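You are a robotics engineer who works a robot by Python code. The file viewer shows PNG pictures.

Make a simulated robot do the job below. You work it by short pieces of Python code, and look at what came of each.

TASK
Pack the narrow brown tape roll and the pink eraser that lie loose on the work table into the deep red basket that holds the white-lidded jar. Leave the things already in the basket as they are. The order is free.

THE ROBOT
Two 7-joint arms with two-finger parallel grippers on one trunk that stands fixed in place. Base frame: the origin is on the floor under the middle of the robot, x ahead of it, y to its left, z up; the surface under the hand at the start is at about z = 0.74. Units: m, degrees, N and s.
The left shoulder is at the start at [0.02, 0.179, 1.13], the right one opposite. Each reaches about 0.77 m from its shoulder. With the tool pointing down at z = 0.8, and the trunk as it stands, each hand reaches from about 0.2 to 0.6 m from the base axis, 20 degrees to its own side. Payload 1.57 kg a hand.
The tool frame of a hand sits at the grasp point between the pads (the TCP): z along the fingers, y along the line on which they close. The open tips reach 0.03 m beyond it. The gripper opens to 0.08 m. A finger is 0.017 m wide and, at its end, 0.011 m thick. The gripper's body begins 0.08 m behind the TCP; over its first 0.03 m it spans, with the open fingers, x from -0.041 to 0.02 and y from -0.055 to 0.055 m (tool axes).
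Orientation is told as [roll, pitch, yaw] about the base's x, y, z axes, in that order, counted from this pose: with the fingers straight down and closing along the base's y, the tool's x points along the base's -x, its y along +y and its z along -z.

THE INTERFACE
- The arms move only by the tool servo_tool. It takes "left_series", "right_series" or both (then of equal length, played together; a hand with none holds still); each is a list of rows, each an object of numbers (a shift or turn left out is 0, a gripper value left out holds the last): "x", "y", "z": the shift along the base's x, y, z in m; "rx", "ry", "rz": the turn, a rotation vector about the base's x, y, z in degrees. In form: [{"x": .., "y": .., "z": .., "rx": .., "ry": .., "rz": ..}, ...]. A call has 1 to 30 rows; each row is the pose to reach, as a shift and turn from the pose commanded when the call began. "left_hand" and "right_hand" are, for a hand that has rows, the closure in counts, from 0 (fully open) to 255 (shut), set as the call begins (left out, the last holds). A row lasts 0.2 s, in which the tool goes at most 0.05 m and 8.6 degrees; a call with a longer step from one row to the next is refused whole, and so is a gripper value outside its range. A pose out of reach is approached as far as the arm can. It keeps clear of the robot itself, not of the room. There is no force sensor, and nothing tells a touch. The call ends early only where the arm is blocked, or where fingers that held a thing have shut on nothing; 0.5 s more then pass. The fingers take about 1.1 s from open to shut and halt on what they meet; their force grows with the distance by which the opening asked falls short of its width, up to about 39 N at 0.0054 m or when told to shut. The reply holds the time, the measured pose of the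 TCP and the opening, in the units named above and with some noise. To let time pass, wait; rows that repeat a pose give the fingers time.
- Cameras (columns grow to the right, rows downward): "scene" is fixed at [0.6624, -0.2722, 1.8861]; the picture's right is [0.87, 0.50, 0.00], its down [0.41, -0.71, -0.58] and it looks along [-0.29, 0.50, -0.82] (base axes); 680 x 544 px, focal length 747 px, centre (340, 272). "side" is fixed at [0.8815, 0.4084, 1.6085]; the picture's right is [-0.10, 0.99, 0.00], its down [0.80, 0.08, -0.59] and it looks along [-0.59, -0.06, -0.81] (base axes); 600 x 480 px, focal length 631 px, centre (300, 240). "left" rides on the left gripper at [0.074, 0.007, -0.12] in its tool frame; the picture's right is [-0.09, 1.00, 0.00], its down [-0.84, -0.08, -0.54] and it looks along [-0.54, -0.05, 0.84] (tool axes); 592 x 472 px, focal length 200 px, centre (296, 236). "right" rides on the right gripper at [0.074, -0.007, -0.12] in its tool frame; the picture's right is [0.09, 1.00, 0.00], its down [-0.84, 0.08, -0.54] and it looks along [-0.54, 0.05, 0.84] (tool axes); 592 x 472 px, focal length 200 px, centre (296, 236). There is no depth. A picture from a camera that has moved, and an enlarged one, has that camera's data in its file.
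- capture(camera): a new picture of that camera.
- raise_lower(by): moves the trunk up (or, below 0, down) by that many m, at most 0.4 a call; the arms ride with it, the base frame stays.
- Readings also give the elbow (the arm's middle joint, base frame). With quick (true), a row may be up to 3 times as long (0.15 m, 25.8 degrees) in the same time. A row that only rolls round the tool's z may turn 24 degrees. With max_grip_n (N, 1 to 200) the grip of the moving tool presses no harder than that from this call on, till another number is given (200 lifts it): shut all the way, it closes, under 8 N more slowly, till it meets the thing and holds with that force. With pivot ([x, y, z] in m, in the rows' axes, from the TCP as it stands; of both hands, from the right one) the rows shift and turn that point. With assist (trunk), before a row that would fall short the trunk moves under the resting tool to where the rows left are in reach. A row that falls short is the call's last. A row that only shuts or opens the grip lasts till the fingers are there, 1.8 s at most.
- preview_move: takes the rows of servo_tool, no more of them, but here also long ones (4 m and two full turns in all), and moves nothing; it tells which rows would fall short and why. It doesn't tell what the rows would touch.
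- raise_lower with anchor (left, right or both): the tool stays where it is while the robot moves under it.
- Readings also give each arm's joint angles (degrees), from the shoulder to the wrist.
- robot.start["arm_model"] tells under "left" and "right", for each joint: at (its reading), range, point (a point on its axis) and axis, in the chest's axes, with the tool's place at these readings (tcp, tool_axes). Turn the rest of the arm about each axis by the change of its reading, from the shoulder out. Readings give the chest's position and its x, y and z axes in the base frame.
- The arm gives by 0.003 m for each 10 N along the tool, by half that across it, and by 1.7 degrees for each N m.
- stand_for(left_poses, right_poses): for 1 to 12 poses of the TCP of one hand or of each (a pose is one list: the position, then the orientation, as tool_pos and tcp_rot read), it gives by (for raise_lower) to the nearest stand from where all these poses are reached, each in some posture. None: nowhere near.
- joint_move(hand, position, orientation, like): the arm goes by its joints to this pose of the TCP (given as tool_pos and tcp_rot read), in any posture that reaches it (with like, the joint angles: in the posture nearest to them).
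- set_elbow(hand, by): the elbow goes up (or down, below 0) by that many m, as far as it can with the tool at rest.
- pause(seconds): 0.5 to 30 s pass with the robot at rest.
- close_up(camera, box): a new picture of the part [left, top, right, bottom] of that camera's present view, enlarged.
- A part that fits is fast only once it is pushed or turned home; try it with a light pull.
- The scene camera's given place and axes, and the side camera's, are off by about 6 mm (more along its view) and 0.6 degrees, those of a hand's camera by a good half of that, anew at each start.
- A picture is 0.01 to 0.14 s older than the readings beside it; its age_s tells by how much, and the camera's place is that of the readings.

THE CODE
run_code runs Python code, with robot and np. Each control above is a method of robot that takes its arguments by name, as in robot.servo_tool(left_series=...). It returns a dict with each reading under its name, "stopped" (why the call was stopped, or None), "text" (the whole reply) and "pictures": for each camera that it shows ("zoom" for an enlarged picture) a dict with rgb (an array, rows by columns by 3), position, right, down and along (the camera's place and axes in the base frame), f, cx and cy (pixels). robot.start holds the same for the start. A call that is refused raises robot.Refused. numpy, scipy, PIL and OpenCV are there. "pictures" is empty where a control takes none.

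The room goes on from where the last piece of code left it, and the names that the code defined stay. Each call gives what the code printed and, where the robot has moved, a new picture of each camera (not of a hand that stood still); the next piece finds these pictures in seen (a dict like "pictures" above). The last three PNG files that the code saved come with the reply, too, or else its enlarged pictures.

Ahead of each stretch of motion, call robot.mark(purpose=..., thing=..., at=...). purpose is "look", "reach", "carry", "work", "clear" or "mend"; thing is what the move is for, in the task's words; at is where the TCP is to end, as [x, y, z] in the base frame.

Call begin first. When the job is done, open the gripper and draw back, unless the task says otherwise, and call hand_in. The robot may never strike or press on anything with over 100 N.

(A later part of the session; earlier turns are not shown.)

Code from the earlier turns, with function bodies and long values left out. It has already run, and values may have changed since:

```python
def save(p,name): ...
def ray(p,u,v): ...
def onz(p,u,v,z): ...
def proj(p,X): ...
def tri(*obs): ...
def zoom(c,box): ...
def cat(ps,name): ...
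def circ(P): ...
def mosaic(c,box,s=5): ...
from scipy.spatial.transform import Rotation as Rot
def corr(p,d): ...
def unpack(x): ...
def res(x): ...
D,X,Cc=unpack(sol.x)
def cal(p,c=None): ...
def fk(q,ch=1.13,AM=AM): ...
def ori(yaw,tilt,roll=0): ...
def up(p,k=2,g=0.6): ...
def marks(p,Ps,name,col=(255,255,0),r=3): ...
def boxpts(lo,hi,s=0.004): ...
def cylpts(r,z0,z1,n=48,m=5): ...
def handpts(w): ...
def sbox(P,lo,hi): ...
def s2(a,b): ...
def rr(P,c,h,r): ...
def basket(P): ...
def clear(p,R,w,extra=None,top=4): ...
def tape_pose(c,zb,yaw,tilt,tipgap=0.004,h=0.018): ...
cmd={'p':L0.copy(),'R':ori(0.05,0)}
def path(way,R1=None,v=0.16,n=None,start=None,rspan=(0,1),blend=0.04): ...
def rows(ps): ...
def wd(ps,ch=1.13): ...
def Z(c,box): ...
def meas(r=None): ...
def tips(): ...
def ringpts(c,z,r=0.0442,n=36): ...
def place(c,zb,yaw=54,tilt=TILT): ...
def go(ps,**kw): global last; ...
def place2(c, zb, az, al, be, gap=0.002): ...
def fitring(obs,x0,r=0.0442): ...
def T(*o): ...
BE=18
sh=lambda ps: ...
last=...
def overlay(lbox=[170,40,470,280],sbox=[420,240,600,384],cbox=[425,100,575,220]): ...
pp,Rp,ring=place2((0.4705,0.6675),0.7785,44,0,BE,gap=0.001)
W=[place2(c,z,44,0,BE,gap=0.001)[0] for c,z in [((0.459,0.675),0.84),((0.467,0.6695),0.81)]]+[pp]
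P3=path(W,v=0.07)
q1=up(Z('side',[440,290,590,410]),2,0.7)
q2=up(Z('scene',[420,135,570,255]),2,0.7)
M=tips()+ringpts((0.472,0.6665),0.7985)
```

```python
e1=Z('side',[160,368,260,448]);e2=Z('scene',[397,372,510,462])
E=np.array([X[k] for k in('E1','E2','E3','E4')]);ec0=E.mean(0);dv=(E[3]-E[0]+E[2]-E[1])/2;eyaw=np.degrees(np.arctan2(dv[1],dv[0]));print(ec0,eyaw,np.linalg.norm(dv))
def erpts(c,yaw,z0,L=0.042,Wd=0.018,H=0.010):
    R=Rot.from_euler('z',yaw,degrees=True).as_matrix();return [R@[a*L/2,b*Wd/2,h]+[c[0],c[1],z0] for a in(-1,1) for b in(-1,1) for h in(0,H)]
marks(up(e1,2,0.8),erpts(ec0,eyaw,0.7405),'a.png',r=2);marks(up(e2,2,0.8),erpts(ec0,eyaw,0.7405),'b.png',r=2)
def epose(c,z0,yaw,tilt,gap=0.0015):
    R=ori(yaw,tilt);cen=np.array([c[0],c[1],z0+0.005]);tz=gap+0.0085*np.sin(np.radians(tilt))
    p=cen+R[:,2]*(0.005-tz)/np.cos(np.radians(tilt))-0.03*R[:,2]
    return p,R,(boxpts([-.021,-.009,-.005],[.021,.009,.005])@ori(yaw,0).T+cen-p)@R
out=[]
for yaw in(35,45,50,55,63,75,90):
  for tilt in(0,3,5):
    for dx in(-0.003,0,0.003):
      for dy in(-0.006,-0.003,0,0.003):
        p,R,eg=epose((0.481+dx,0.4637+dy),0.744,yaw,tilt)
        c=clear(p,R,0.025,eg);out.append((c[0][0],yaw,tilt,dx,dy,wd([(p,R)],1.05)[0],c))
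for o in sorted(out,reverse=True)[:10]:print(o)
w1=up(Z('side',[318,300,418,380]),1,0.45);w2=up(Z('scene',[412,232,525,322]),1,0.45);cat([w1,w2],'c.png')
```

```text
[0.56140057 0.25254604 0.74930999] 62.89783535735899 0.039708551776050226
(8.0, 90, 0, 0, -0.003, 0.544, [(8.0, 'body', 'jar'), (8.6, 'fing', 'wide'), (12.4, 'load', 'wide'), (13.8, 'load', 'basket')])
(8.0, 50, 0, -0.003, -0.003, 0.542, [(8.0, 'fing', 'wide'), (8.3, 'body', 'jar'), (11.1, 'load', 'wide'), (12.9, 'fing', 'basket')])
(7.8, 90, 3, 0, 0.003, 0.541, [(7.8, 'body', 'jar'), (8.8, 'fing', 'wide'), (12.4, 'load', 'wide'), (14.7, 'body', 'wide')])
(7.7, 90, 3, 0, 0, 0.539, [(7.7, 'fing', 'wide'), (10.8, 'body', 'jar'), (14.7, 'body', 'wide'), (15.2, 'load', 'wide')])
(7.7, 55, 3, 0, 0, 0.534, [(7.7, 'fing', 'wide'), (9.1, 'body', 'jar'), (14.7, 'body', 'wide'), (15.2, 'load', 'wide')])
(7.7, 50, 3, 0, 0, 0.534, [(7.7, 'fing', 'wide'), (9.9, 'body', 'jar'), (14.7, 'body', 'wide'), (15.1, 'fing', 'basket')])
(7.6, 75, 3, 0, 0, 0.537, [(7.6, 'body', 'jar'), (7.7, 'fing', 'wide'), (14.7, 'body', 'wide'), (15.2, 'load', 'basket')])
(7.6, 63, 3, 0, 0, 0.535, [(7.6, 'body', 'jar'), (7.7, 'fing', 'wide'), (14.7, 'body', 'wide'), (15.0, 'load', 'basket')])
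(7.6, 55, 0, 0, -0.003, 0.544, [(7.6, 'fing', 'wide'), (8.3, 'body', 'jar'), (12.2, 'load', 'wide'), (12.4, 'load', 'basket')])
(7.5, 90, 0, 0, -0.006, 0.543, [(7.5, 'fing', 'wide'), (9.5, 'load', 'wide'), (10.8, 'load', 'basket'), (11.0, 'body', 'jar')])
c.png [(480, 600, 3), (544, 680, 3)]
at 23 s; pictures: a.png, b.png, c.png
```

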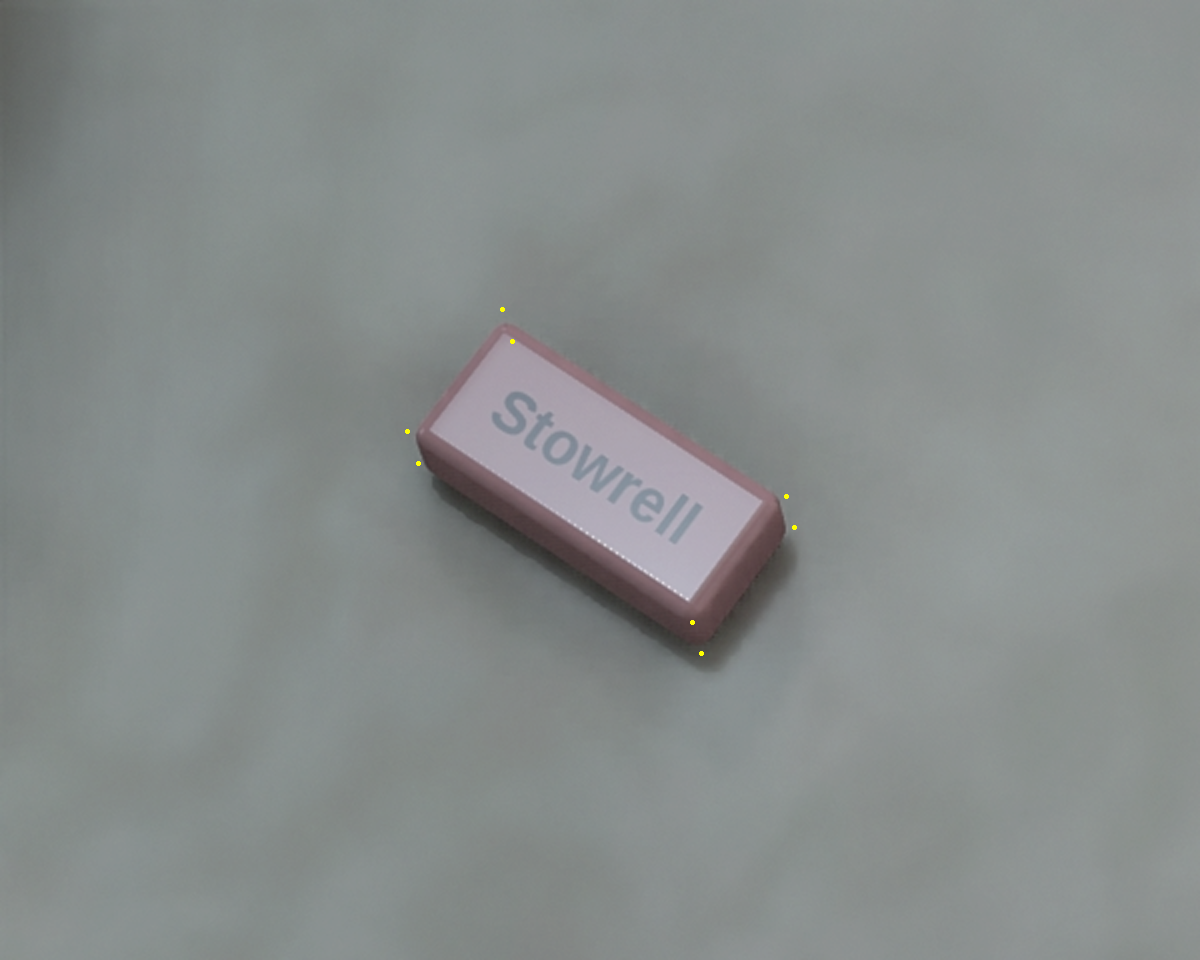

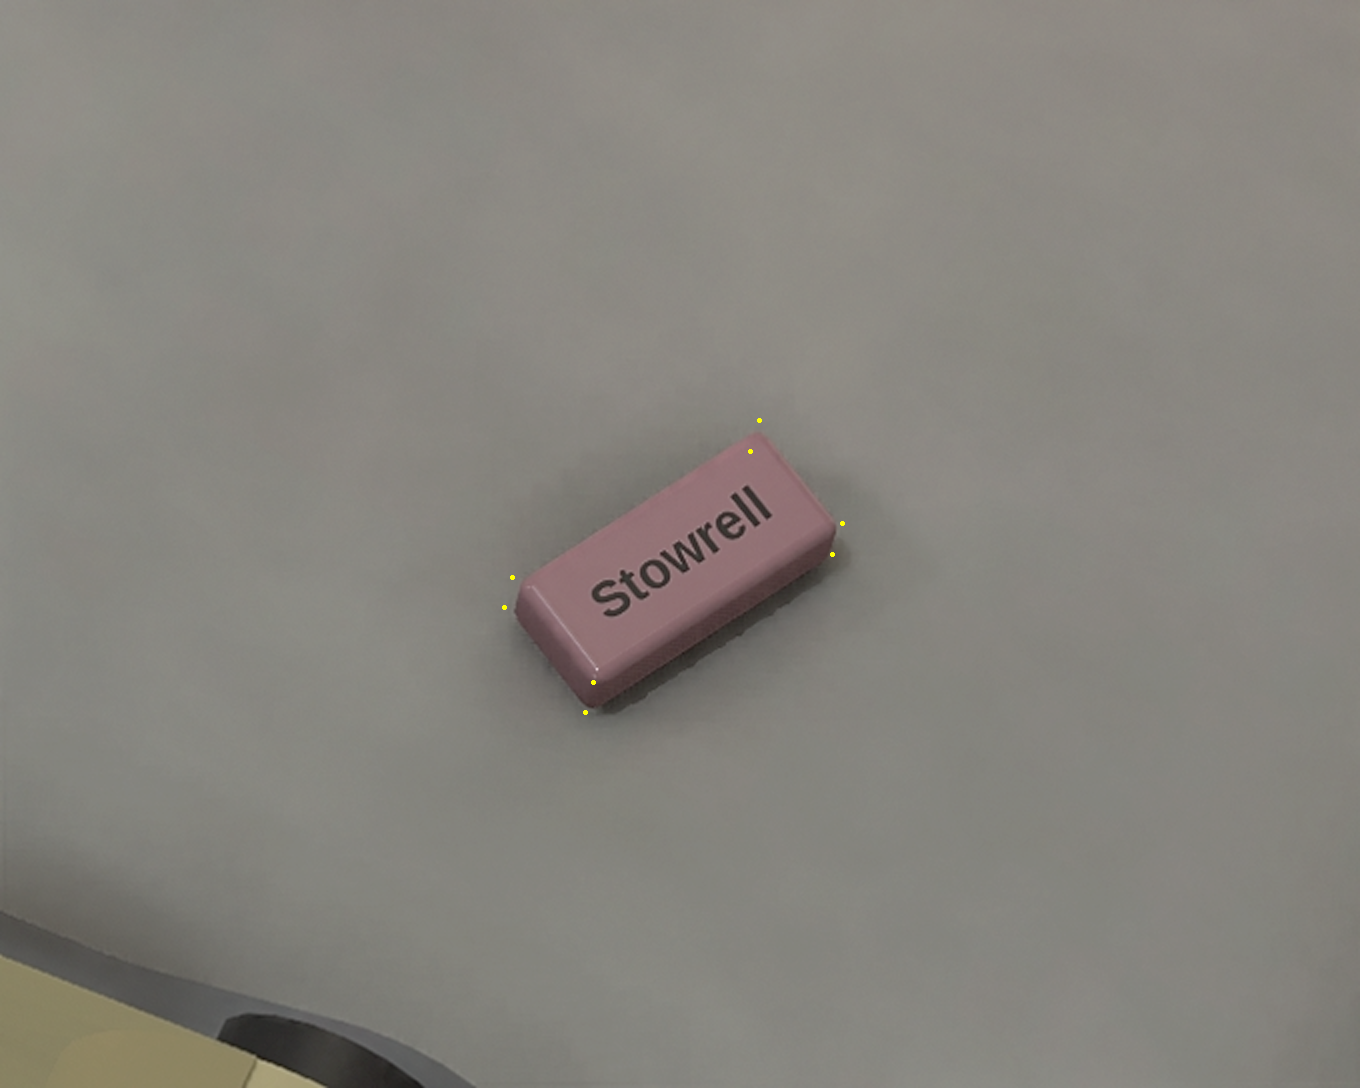

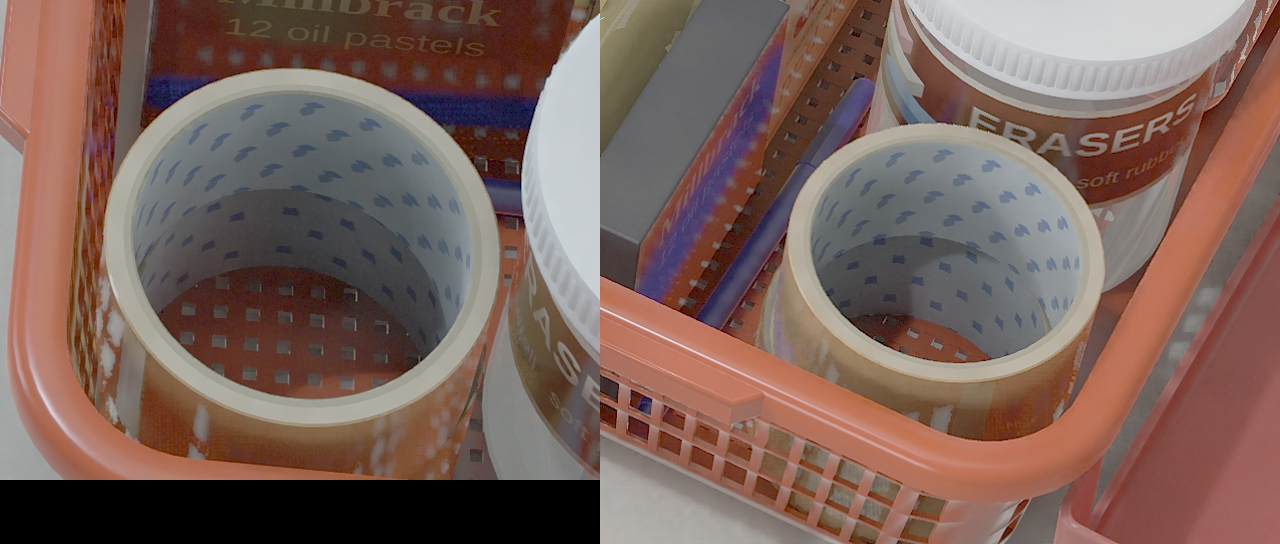

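```python
ET=2
pe,Re,eg=epose(ec0,0.741,eyaw,ET)
up1=cmd['p']+[-0.012,-0.004,0.125]
P4=path([cmd['p']+[-0.003,-0.002,0.035],up1],v=0.10)
P5=path([[0.43,0.55,0.95],[0.53,0.30,0.90],pe+[0,0,0.08],pe+[0,0,0.03]],Re,v=0.17,start=(up1,cmd['R']),rspan=(0.08,0.88),blend=0.05)
print(len(P4),min(clear(p,R,0.02)[0] for p,R in P4),len(P5),min(clear(p,R,0.036)[0] for p,R in P5),wd(P4+P5,1.05))
t=robot.preview_move(left_series=rows(P4[1::2]+P5+[(pe,Re)]))['text'];print(t)
if t.startswith('every'):
    robot.mark(purpose='clear',thing='narrow brown tape roll',at=[float(a) for a in up1])
    go(P4)
    save(up(Z('side',[440,290,590,410]),1,0.7),'a.png')
```

```text
9 (6.5, 'fing', 'ink') 19 (25.0, 'fing', 'jar') [0.55, 0.548, 0.546, 0.545, 0.544, 0.544, 0.544, 0.545, 0.545, 0.541, 0.534, 0.522, 0.512, 0.502, 0.495, 0.492, 0.49, 0.49, 0.492, 0.496, 0.502, 0.511, 0.522, 0.535, 0.541, 0.542, 0.543, 0.543]
every row is in reach
stopped None cmd [0.4222 0.6285 0.9341]
time_s: 25.4
left_tool_pos: [0.4232, 0.6273, 0.9344]
left_tcp_rot: [-18.0, 0.1, 134.1]
left_grip_width: 0.0197
left_joint angles: [84.5, 64.4, -49.5, 40.7, 55.9, -92.7, 103.1]
left_elbow: [0.1669, 0.4339, 1.0532]
left joints allow a turn about the tool's z of: [270.0, -70.0]
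trunk travel left (down, up): [-0.103, 0.467]
chest position: [-0.0001, -0.0002, 1.0497]
at 25 s; pictures: scene, left, side, a.png
```

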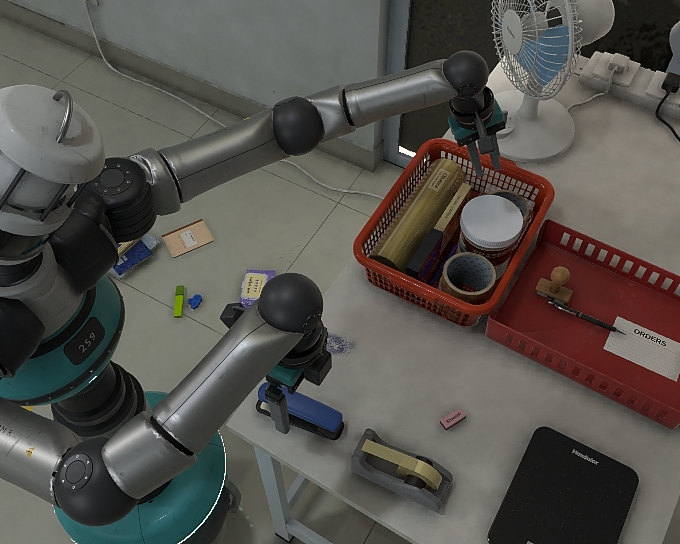

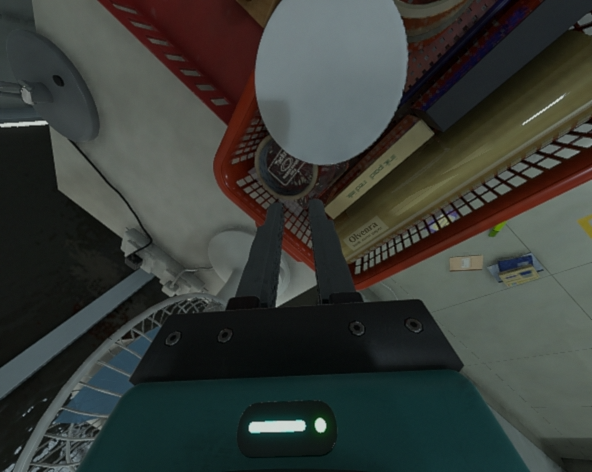

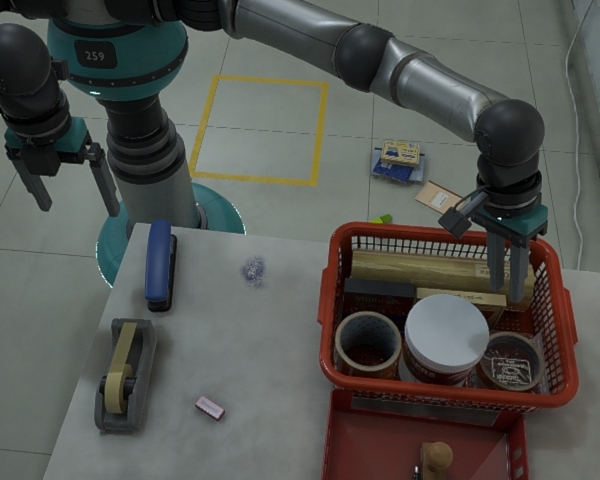

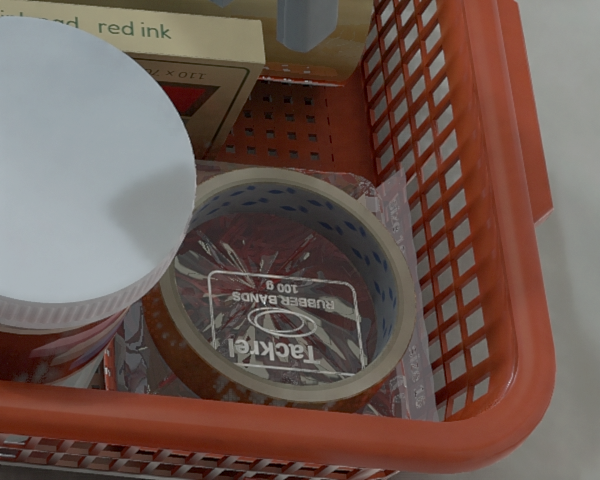

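```python
robot.mark(purpose='reach',thing='pink eraser',at=[float(a) for a in pe])
go(P5,left_hand=140)
M=tips()+erpts(ec0,eyaw,0.7405)
h1=up(Z('left',[220,130,370,250]),2,0.8);h2=up(Z('side',[155,355,265,443]),2,0.8);h3=up(Z('scene',[397,362,510,452]),2,0.8)
marks(h1,M,'a.png',r=2);marks(h2,M,'b.png',r=2);marks(h3,M,'c.png',r=2)
```

```text
stopped None cmd [0.561  0.2517 0.8028]
time_s: 29.5
left_tool_pos: [0.5622, 0.2526, 0.803]
left_tcp_rot: [-0.2, -1.9, 63.1]
left_grip_width: 0.0359
left_joint angles: [76.8, 24.6, -61.9, 40.8, 63.2, -94.5, 75.1]
left_elbow: [0.2893, 0.2782, 1.0016]
left joints allow a turn about the tool's z of: [250.0, -100.0]
trunk travel left (down, up): [-0.103, 0.467]
chest position: [-0.0002, 0.0008, 1.05]
at 29 s; pictures: scene, left, side, a.png, b.png, c.png
```

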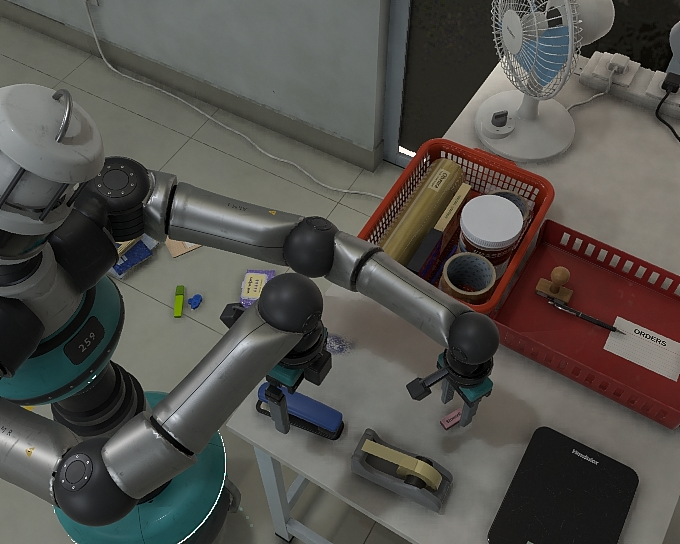

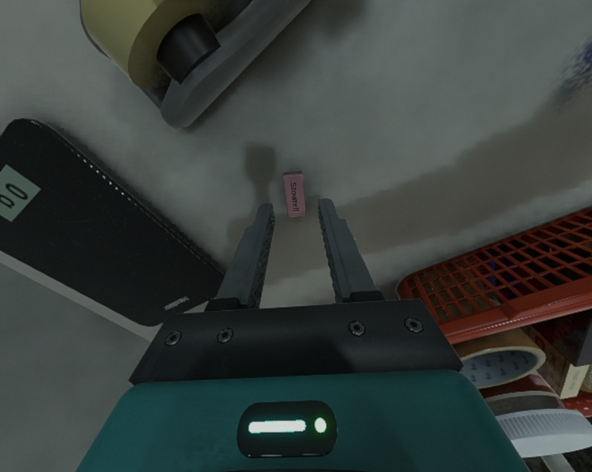

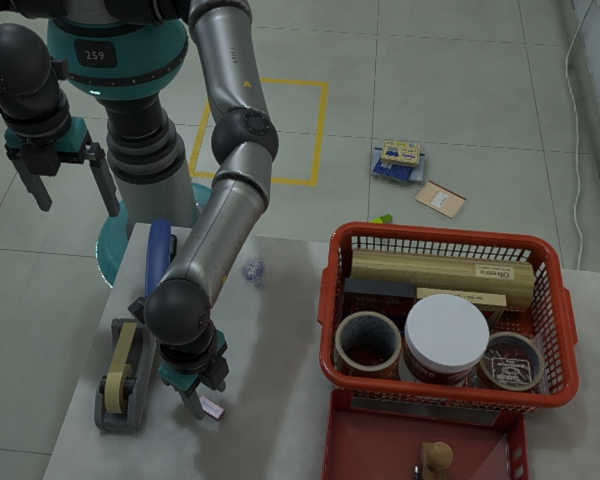

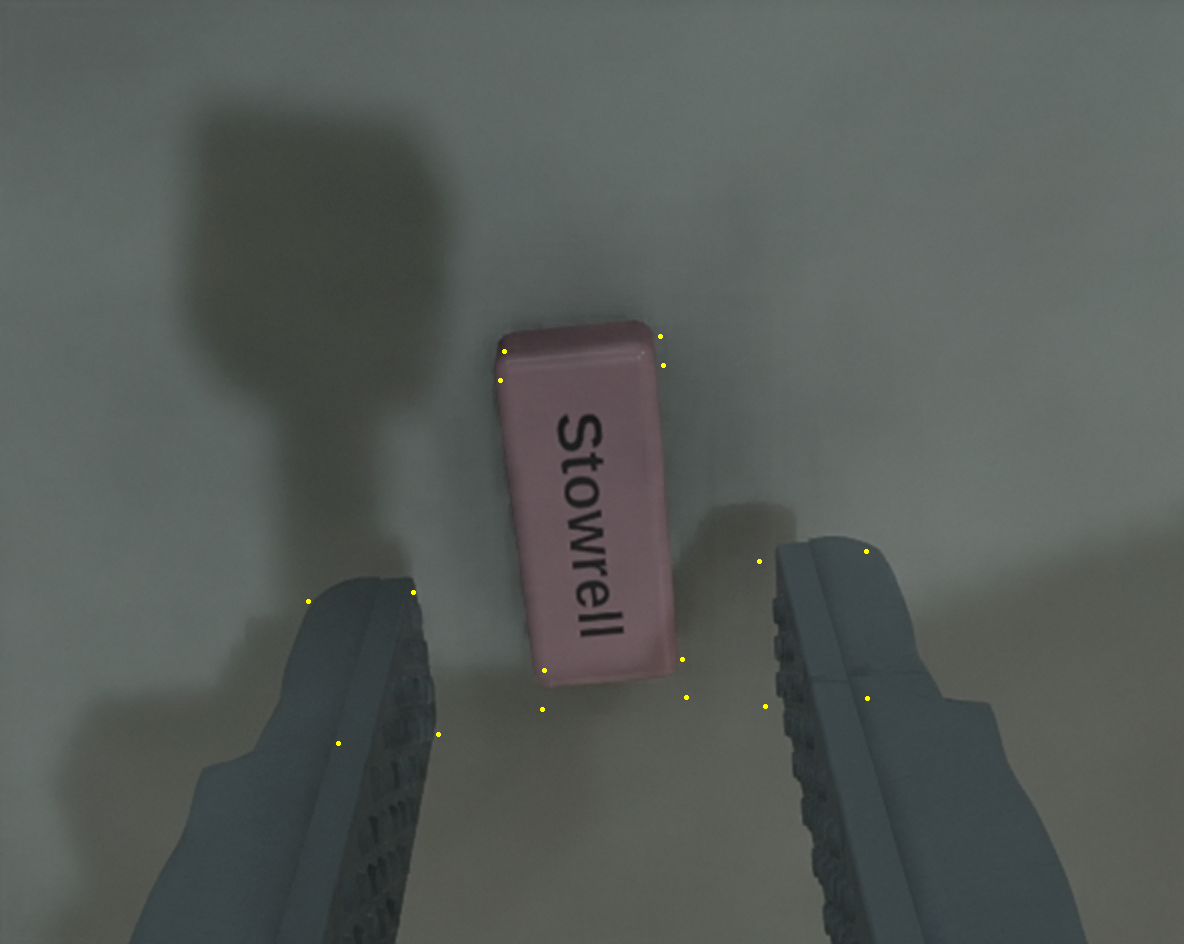

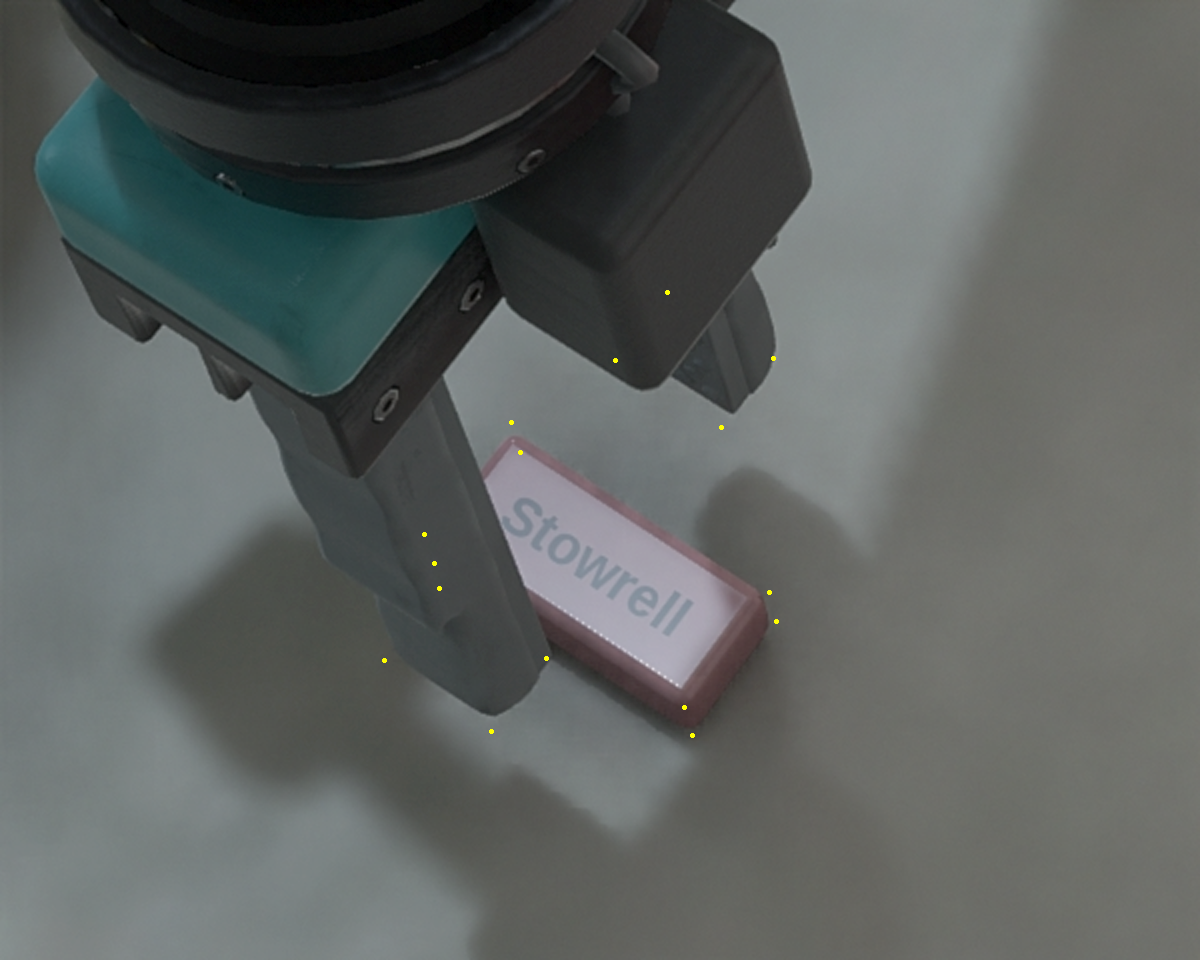

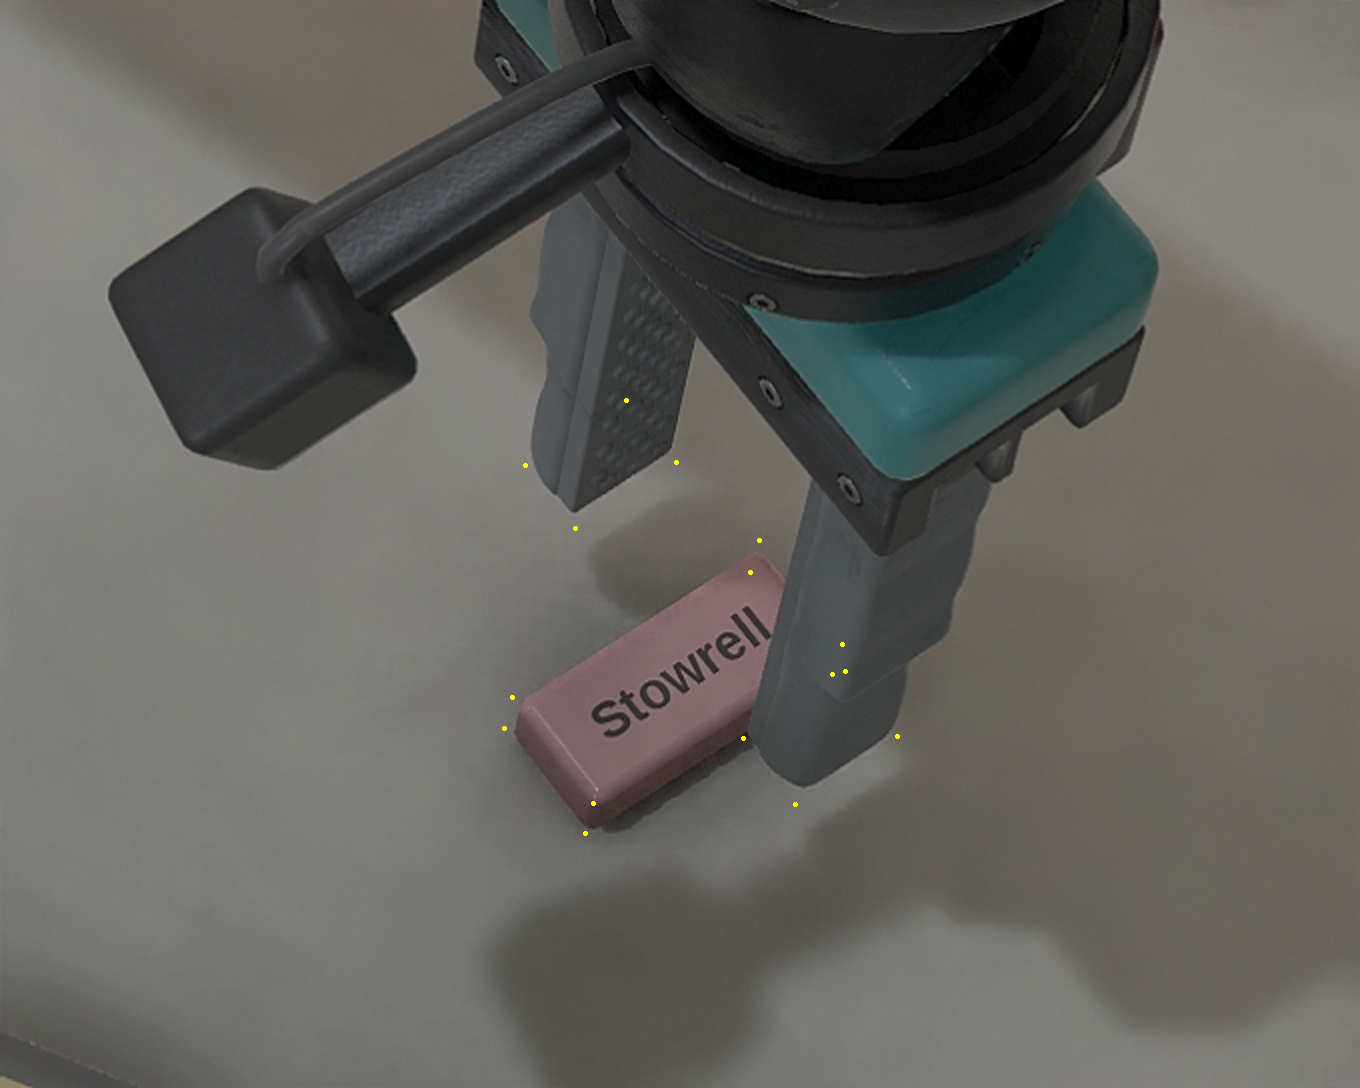

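```python
go(path([[0.5605,0.2508,0.7715]],v=0.05))
go([(cmd['p'],cmd['R'])],left_hand=255,max_grip_n=10)
eg_meas=meas()
eA=Z('left',[220,150,370,270]);h3=Z('scene',[397,362,510,452]);cat([eA,h3],'a.png')
```

```text
stopped None cmd [0.5605 0.2508 0.7715]
time_s: 30.9
left_tool_pos: [0.562, 0.2502, 0.771]
left_tcp_rot: [-0.2, -1.9, 63.1]
left_grip_width: 0.0359
left_joint angles: [73.9, 23.4, -61.8, 38.8, 62.2, -90.8, 74.4]
left_elbow: [0.2867, 0.2701, 0.9864]
left joints allow a turn about the tool's z of: [250.0, -100.0]
trunk travel left (down, up): [-0.103, 0.467]
chest position: [-0.0002, 0.0007, 1.05]
stopped None cmd [0.5605 0.2508 0.7715]
time_s: 32.6
left_tool_pos: [0.562, 0.25, 0.7708]
left_tcp_rot: [-0.1, -1.9, 63.1]
left_grip_width: 0.0173
left_joint angles: [73.9, 23.4, -61.8, 38.8, 62.2, -90.8, 74.4]
left_elbow: [0.2892, 0.2749, 0.9837]
left joints allow a turn about the tool's z of: [250.0, -100.0]
trunk travel left (down, up): [-0.103, 0.467]
chest position: [-0.0002, 0.0007, 1.05]
a.png [(472, 592, 3), (544, 680, 3)]
at 33 s; pictures: scene, left, side, a.png
```

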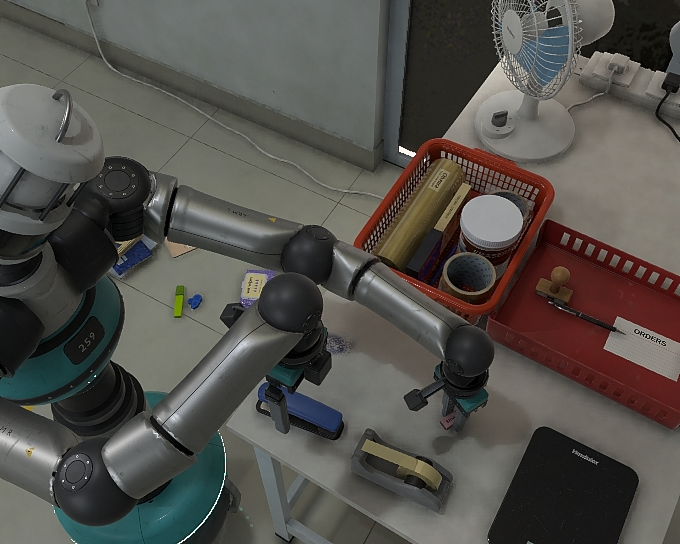

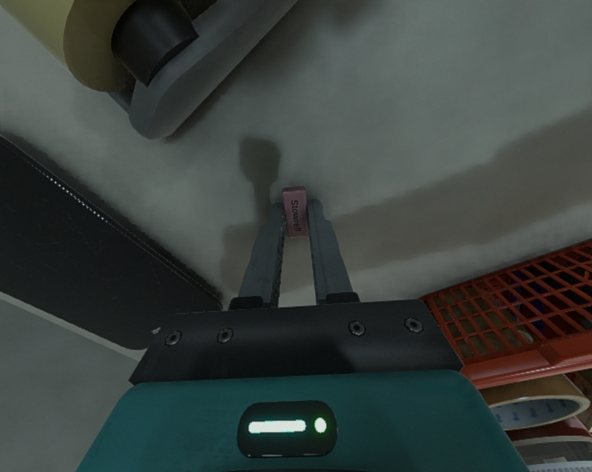

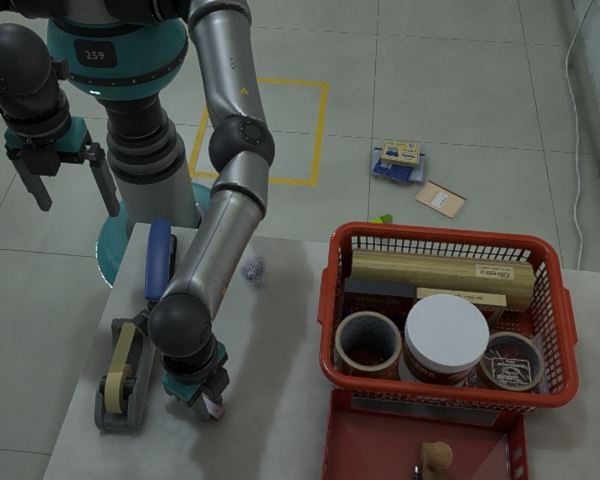

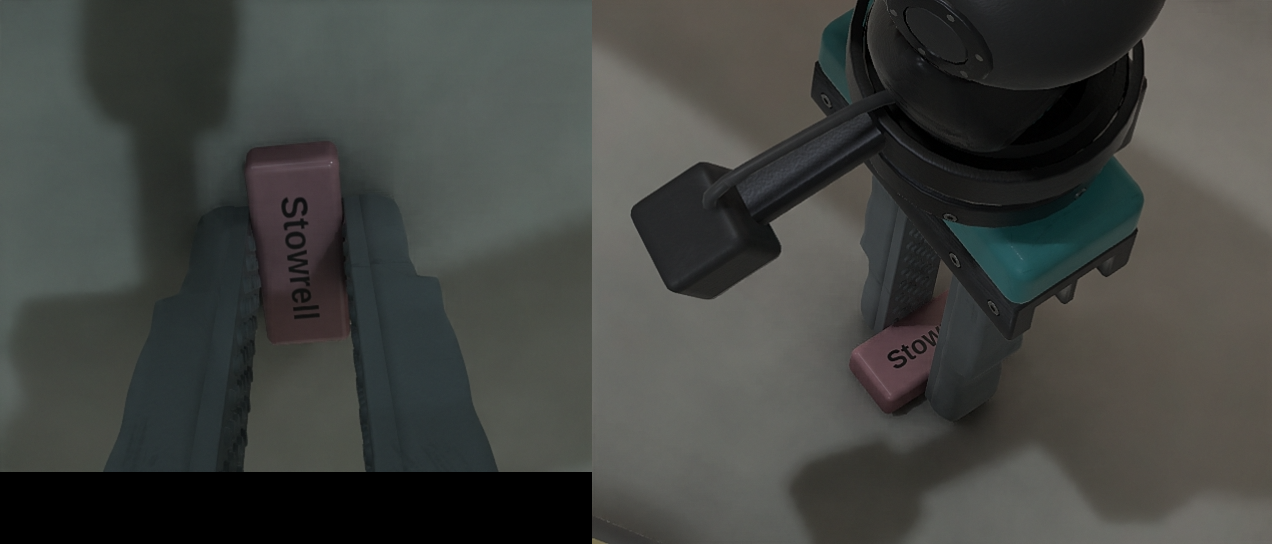

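```python
pq,Rq,eg=epose((0.4797,0.4622),0.7435,52,ET,gap=0.001)
hv=np.array([0.4790,0.4622,0.8775])
P6=path([cmd['p']+[-0.004,0.004,0.075],[0.525,0.35,0.905],hv+[0,0,0.03],hv],Rq,v=0.14,rspan=(0.2,0.9),blend=0.045)
print(len(P6),min(clear(p,R,0.018,eg)[0] for p,R in P6),wd(P6,1.05),pq,clear(pq,Rq,0.025,eg))
t=robot.preview_move(left_series=rows(P6+[(pq,Rq)]))['text'];print(t)
if t.startswith('every'):
    robot.mark(purpose='carry',thing='pink eraser',at=[float(a) for a in pq])
    go(P6)
    M=tips()+ringpts((0.481,0.4637),0.8396,0.0441)+ringpts((0.481,0.4637),0.8396,0.038)+ringpts((0.481,0.4637),0.7915,0.038,18)+ringpts((0.481,0.4637),0.7435,0.038,18)
    h1=up(Z('left',[190,110,410,286]),2,0.6);h2=up(Z('side',[313,295,433,391]),2,0.6);h3=up(Z('scene',[412,225,532,321]),2,0.6)
    marks(h1,M,'a.png',r=2);marks(h2,M,'b.png',r=2);marks(h3,M,'c.png',r=2)
```

```text
16 (14.9, 'load', 'wide') [0.545, 0.543, 0.541, 0.538, 0.535, 0.532, 0.531, 0.53, 0.53, 0.53, 0.53, 0.532, 0.534, 0.535, 0.534, 0.534] [0.47913503 0.46147687 0.77477837] [(6.9, 'fing', 'wide'), (9.9, 'body', 'jar'), (13.3, 'load', 'wide'), (14.0, 'body', 'wide')]
every row is in reach
stopped None cmd [0.479  0.4622 0.8775]
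time_s: 36.3
left_tool_pos: [0.4834, 0.462, 0.8789]
left_tcp_rot: [0.2, -2.0, 52.1]
left_grip_width: 0.0173
left_joint angles: [82.8, 51.5, -62.0, 46.8, 69.5, -101.6, 43.7]
left_elbow: [0.2236, 0.3923, 1.0409]
left joints allow a turn about the tool's z of: [210.0, -130.0]
trunk travel left (down, up): [-0.103, 0.467]
chest position: [0.0008, -0.0001, 1.0504]
at 36 s; pictures: scene, left, side, a.png, b.png, c.png
```

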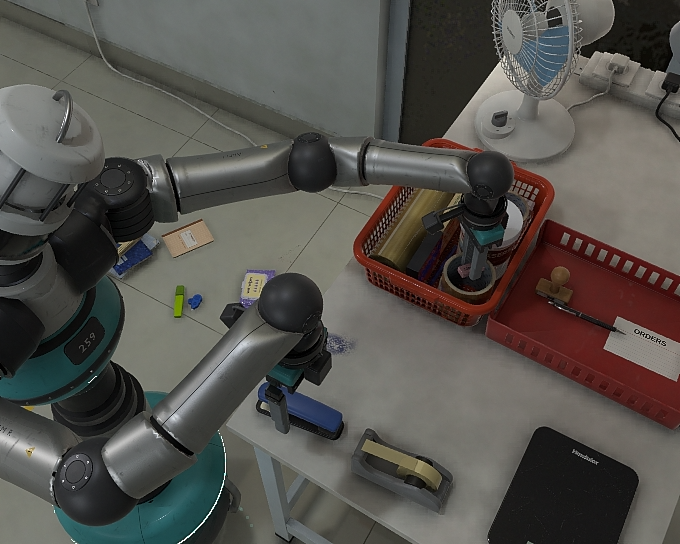

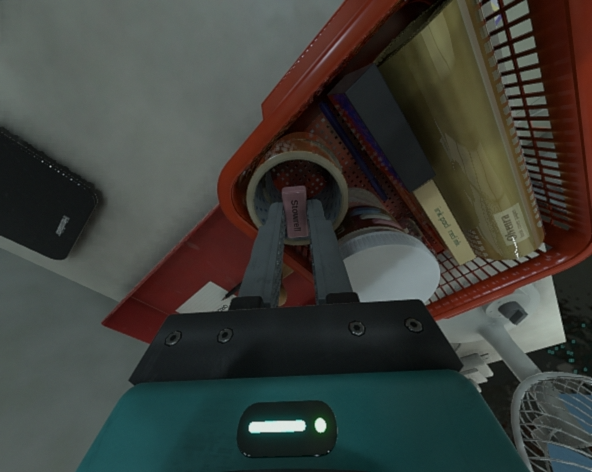

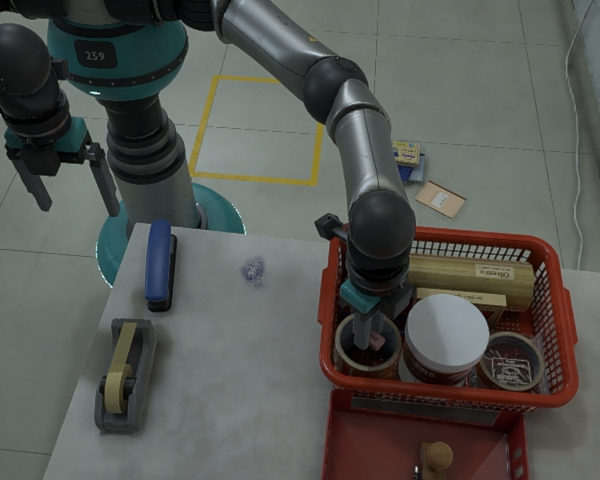

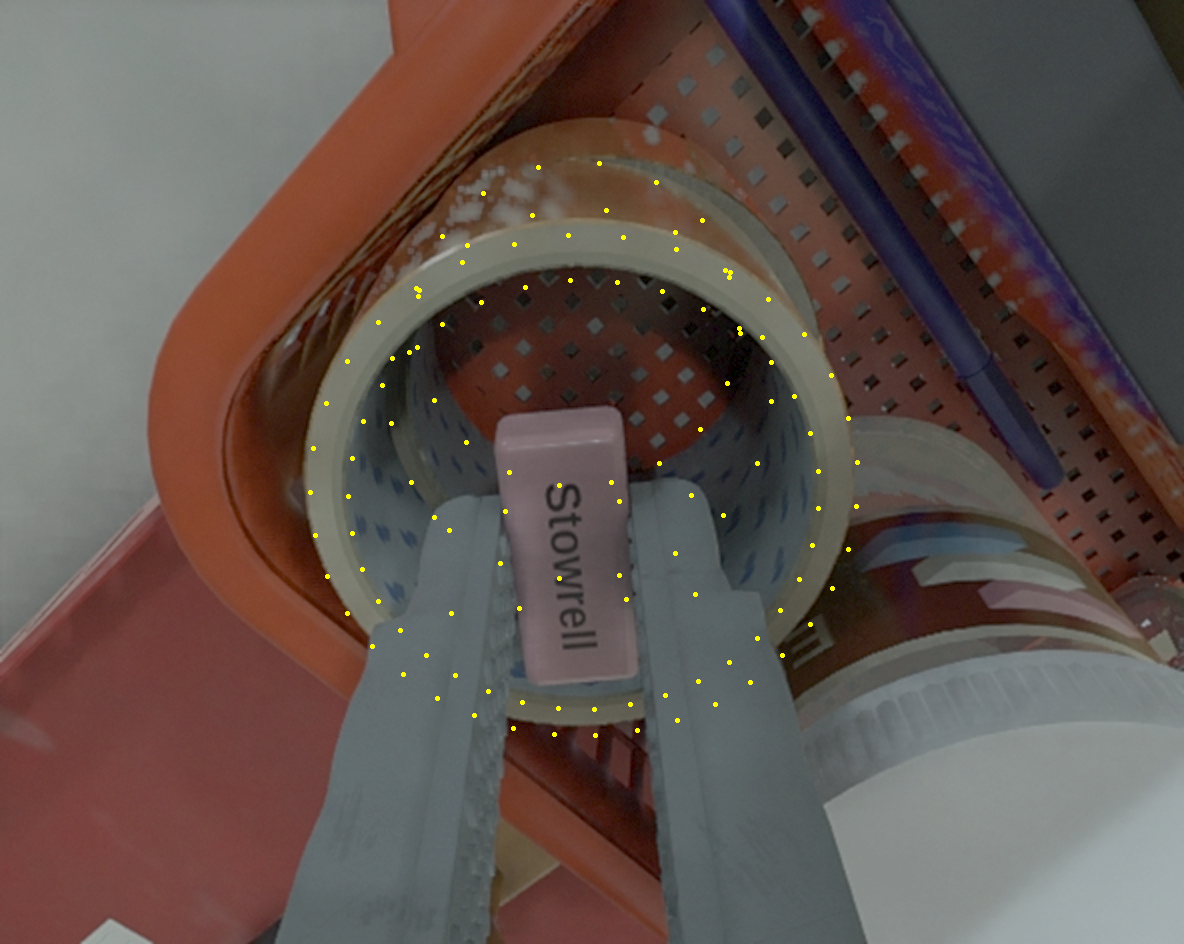

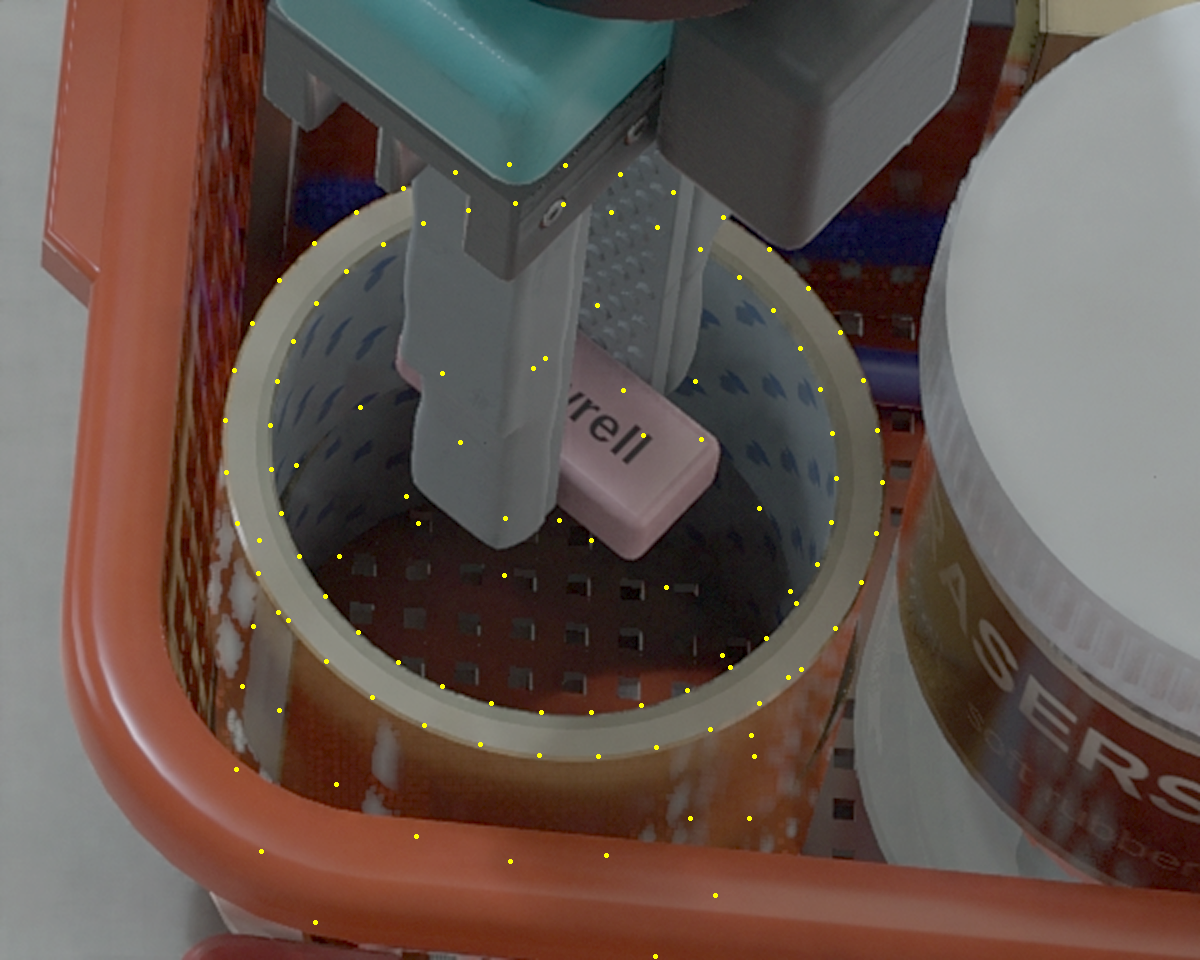

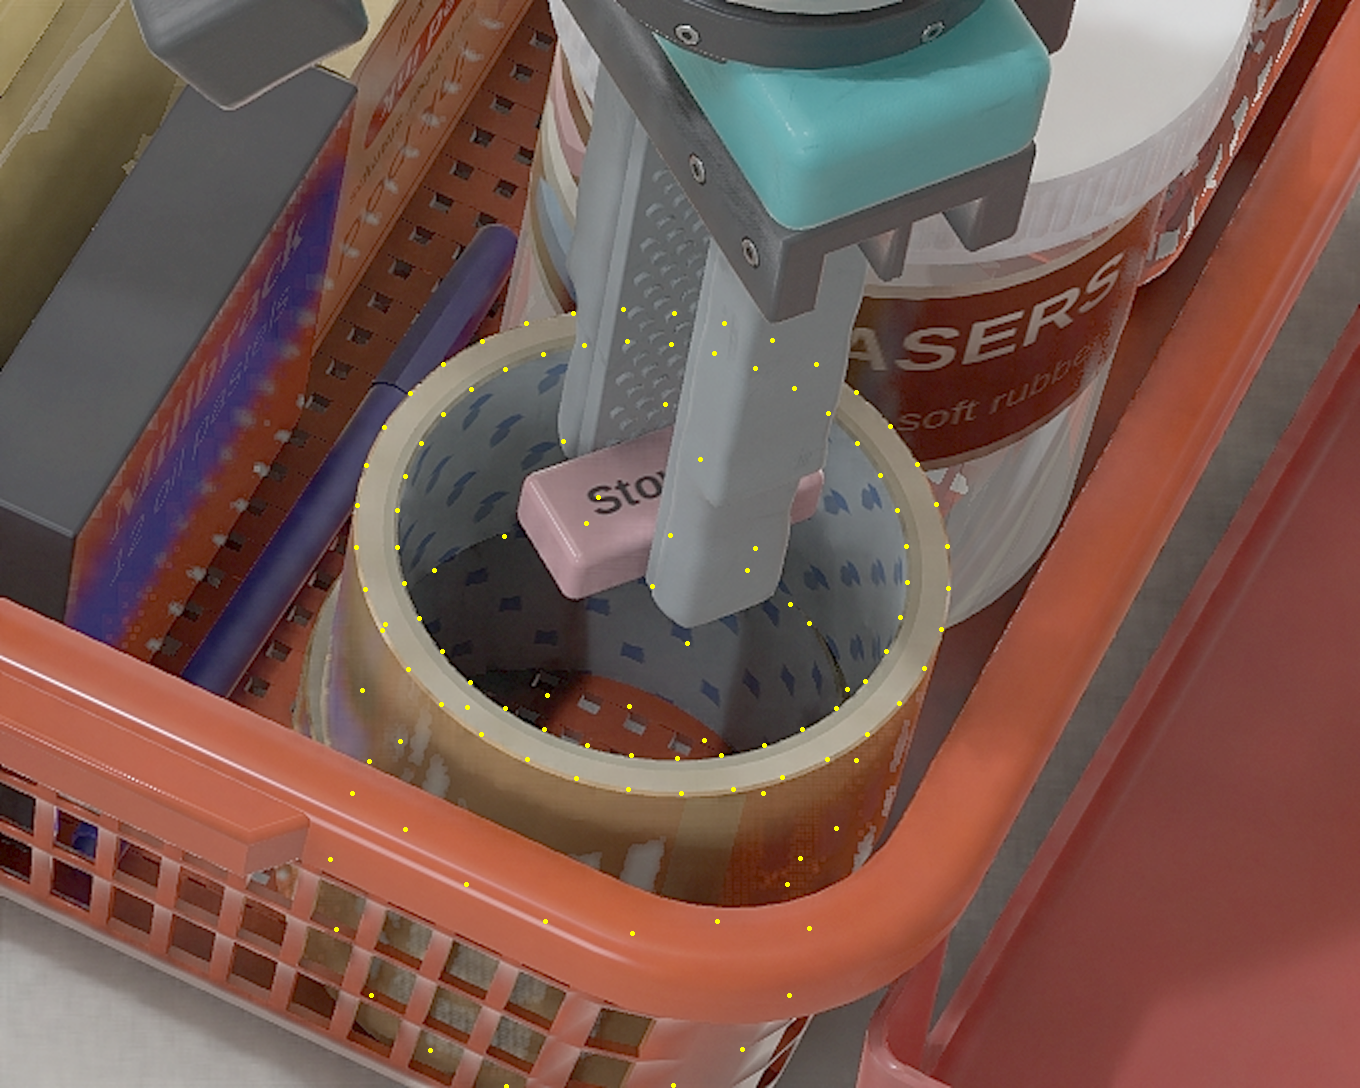

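```python
go(path([[0.4775,0.4620,0.8615]],n=2))
p,R,w=meas()
if not last['stopped'] and abs(p[2]-0.8615)<0.003 and np.linalg.norm(p[:2]-[0.4797,0.4617])<0.003:
    dxy=0.5*(np.array([0.4797,0.4617])-p[:2])
    go(path([[cmd['p'][0]+dxy[0],cmd['p'][1]+dxy[1],0.7752]],v=0.07))
print(clear(*meas()[:2],0.025,eg))
h1=up(Z('left',[170,110,450,334]),2,0.5);h2=up(Z('side',[313,275,463,395]),2,0.6);h3=up(Z('scene',[402,205,552,325]),2,0.6)
M=ringpts((0.481,0.4637),0.8396,0.0441)+ringpts((0.4727,0.5632),0.8769,0.0522)
marks(h1,M,'a.png',r=2);marks(h2,M,'b.png',r=2);marks(h3,M,'c.png',r=2)
```

```text
stopped None cmd [0.4775 0.462  0.8615]
time_s: 37.0
left_tool_pos: [0.4806, 0.4612, 0.8627]
left_tcp_rot: [0.3, -2.0, 52.1]
left_grip_width: 0.0173
left_joint angles: [80.3, 52.3, -61.5, 48.3, 69.9, -99.9, 44.5]
left_elbow: [0.2207, 0.3941, 1.0285]
left joints allow a turn about the tool's z of: [210.0, -130.0]
trunk travel left (down, up): [-0.103, 0.467]
chest position: [0.0008, 0.0, 1.0503]
stopped None cmd [0.477  0.4623 0.7752]
time_s: 39.1
left_tool_pos: [0.4794, 0.4617, 0.7746]
left_tcp_rot: [0.3, -2.0, 52.1]
left_grip_width: 0.0173
left_joint angles: [69.3, 51.2, -60.5, 46.2, 70.2, -89.0, 43.7]
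left_elbow: [0.2138, 0.3913, 0.9904]
left joints allow a turn about the tool's z of: [210.0, -130.0]
trunk travel left (down, up): [-0.103, 0.467]
chest position: [0.0008, -0.0001, 1.0503]
[(6.7, 'fing', 'wide'), (10.1, 'body', 'jar'), (13.6, 'load', 'wide'), (13.7, 'body', 'wide')]
at 39 s; pictures: scene, left, side, a.png, b.png, c.png
```

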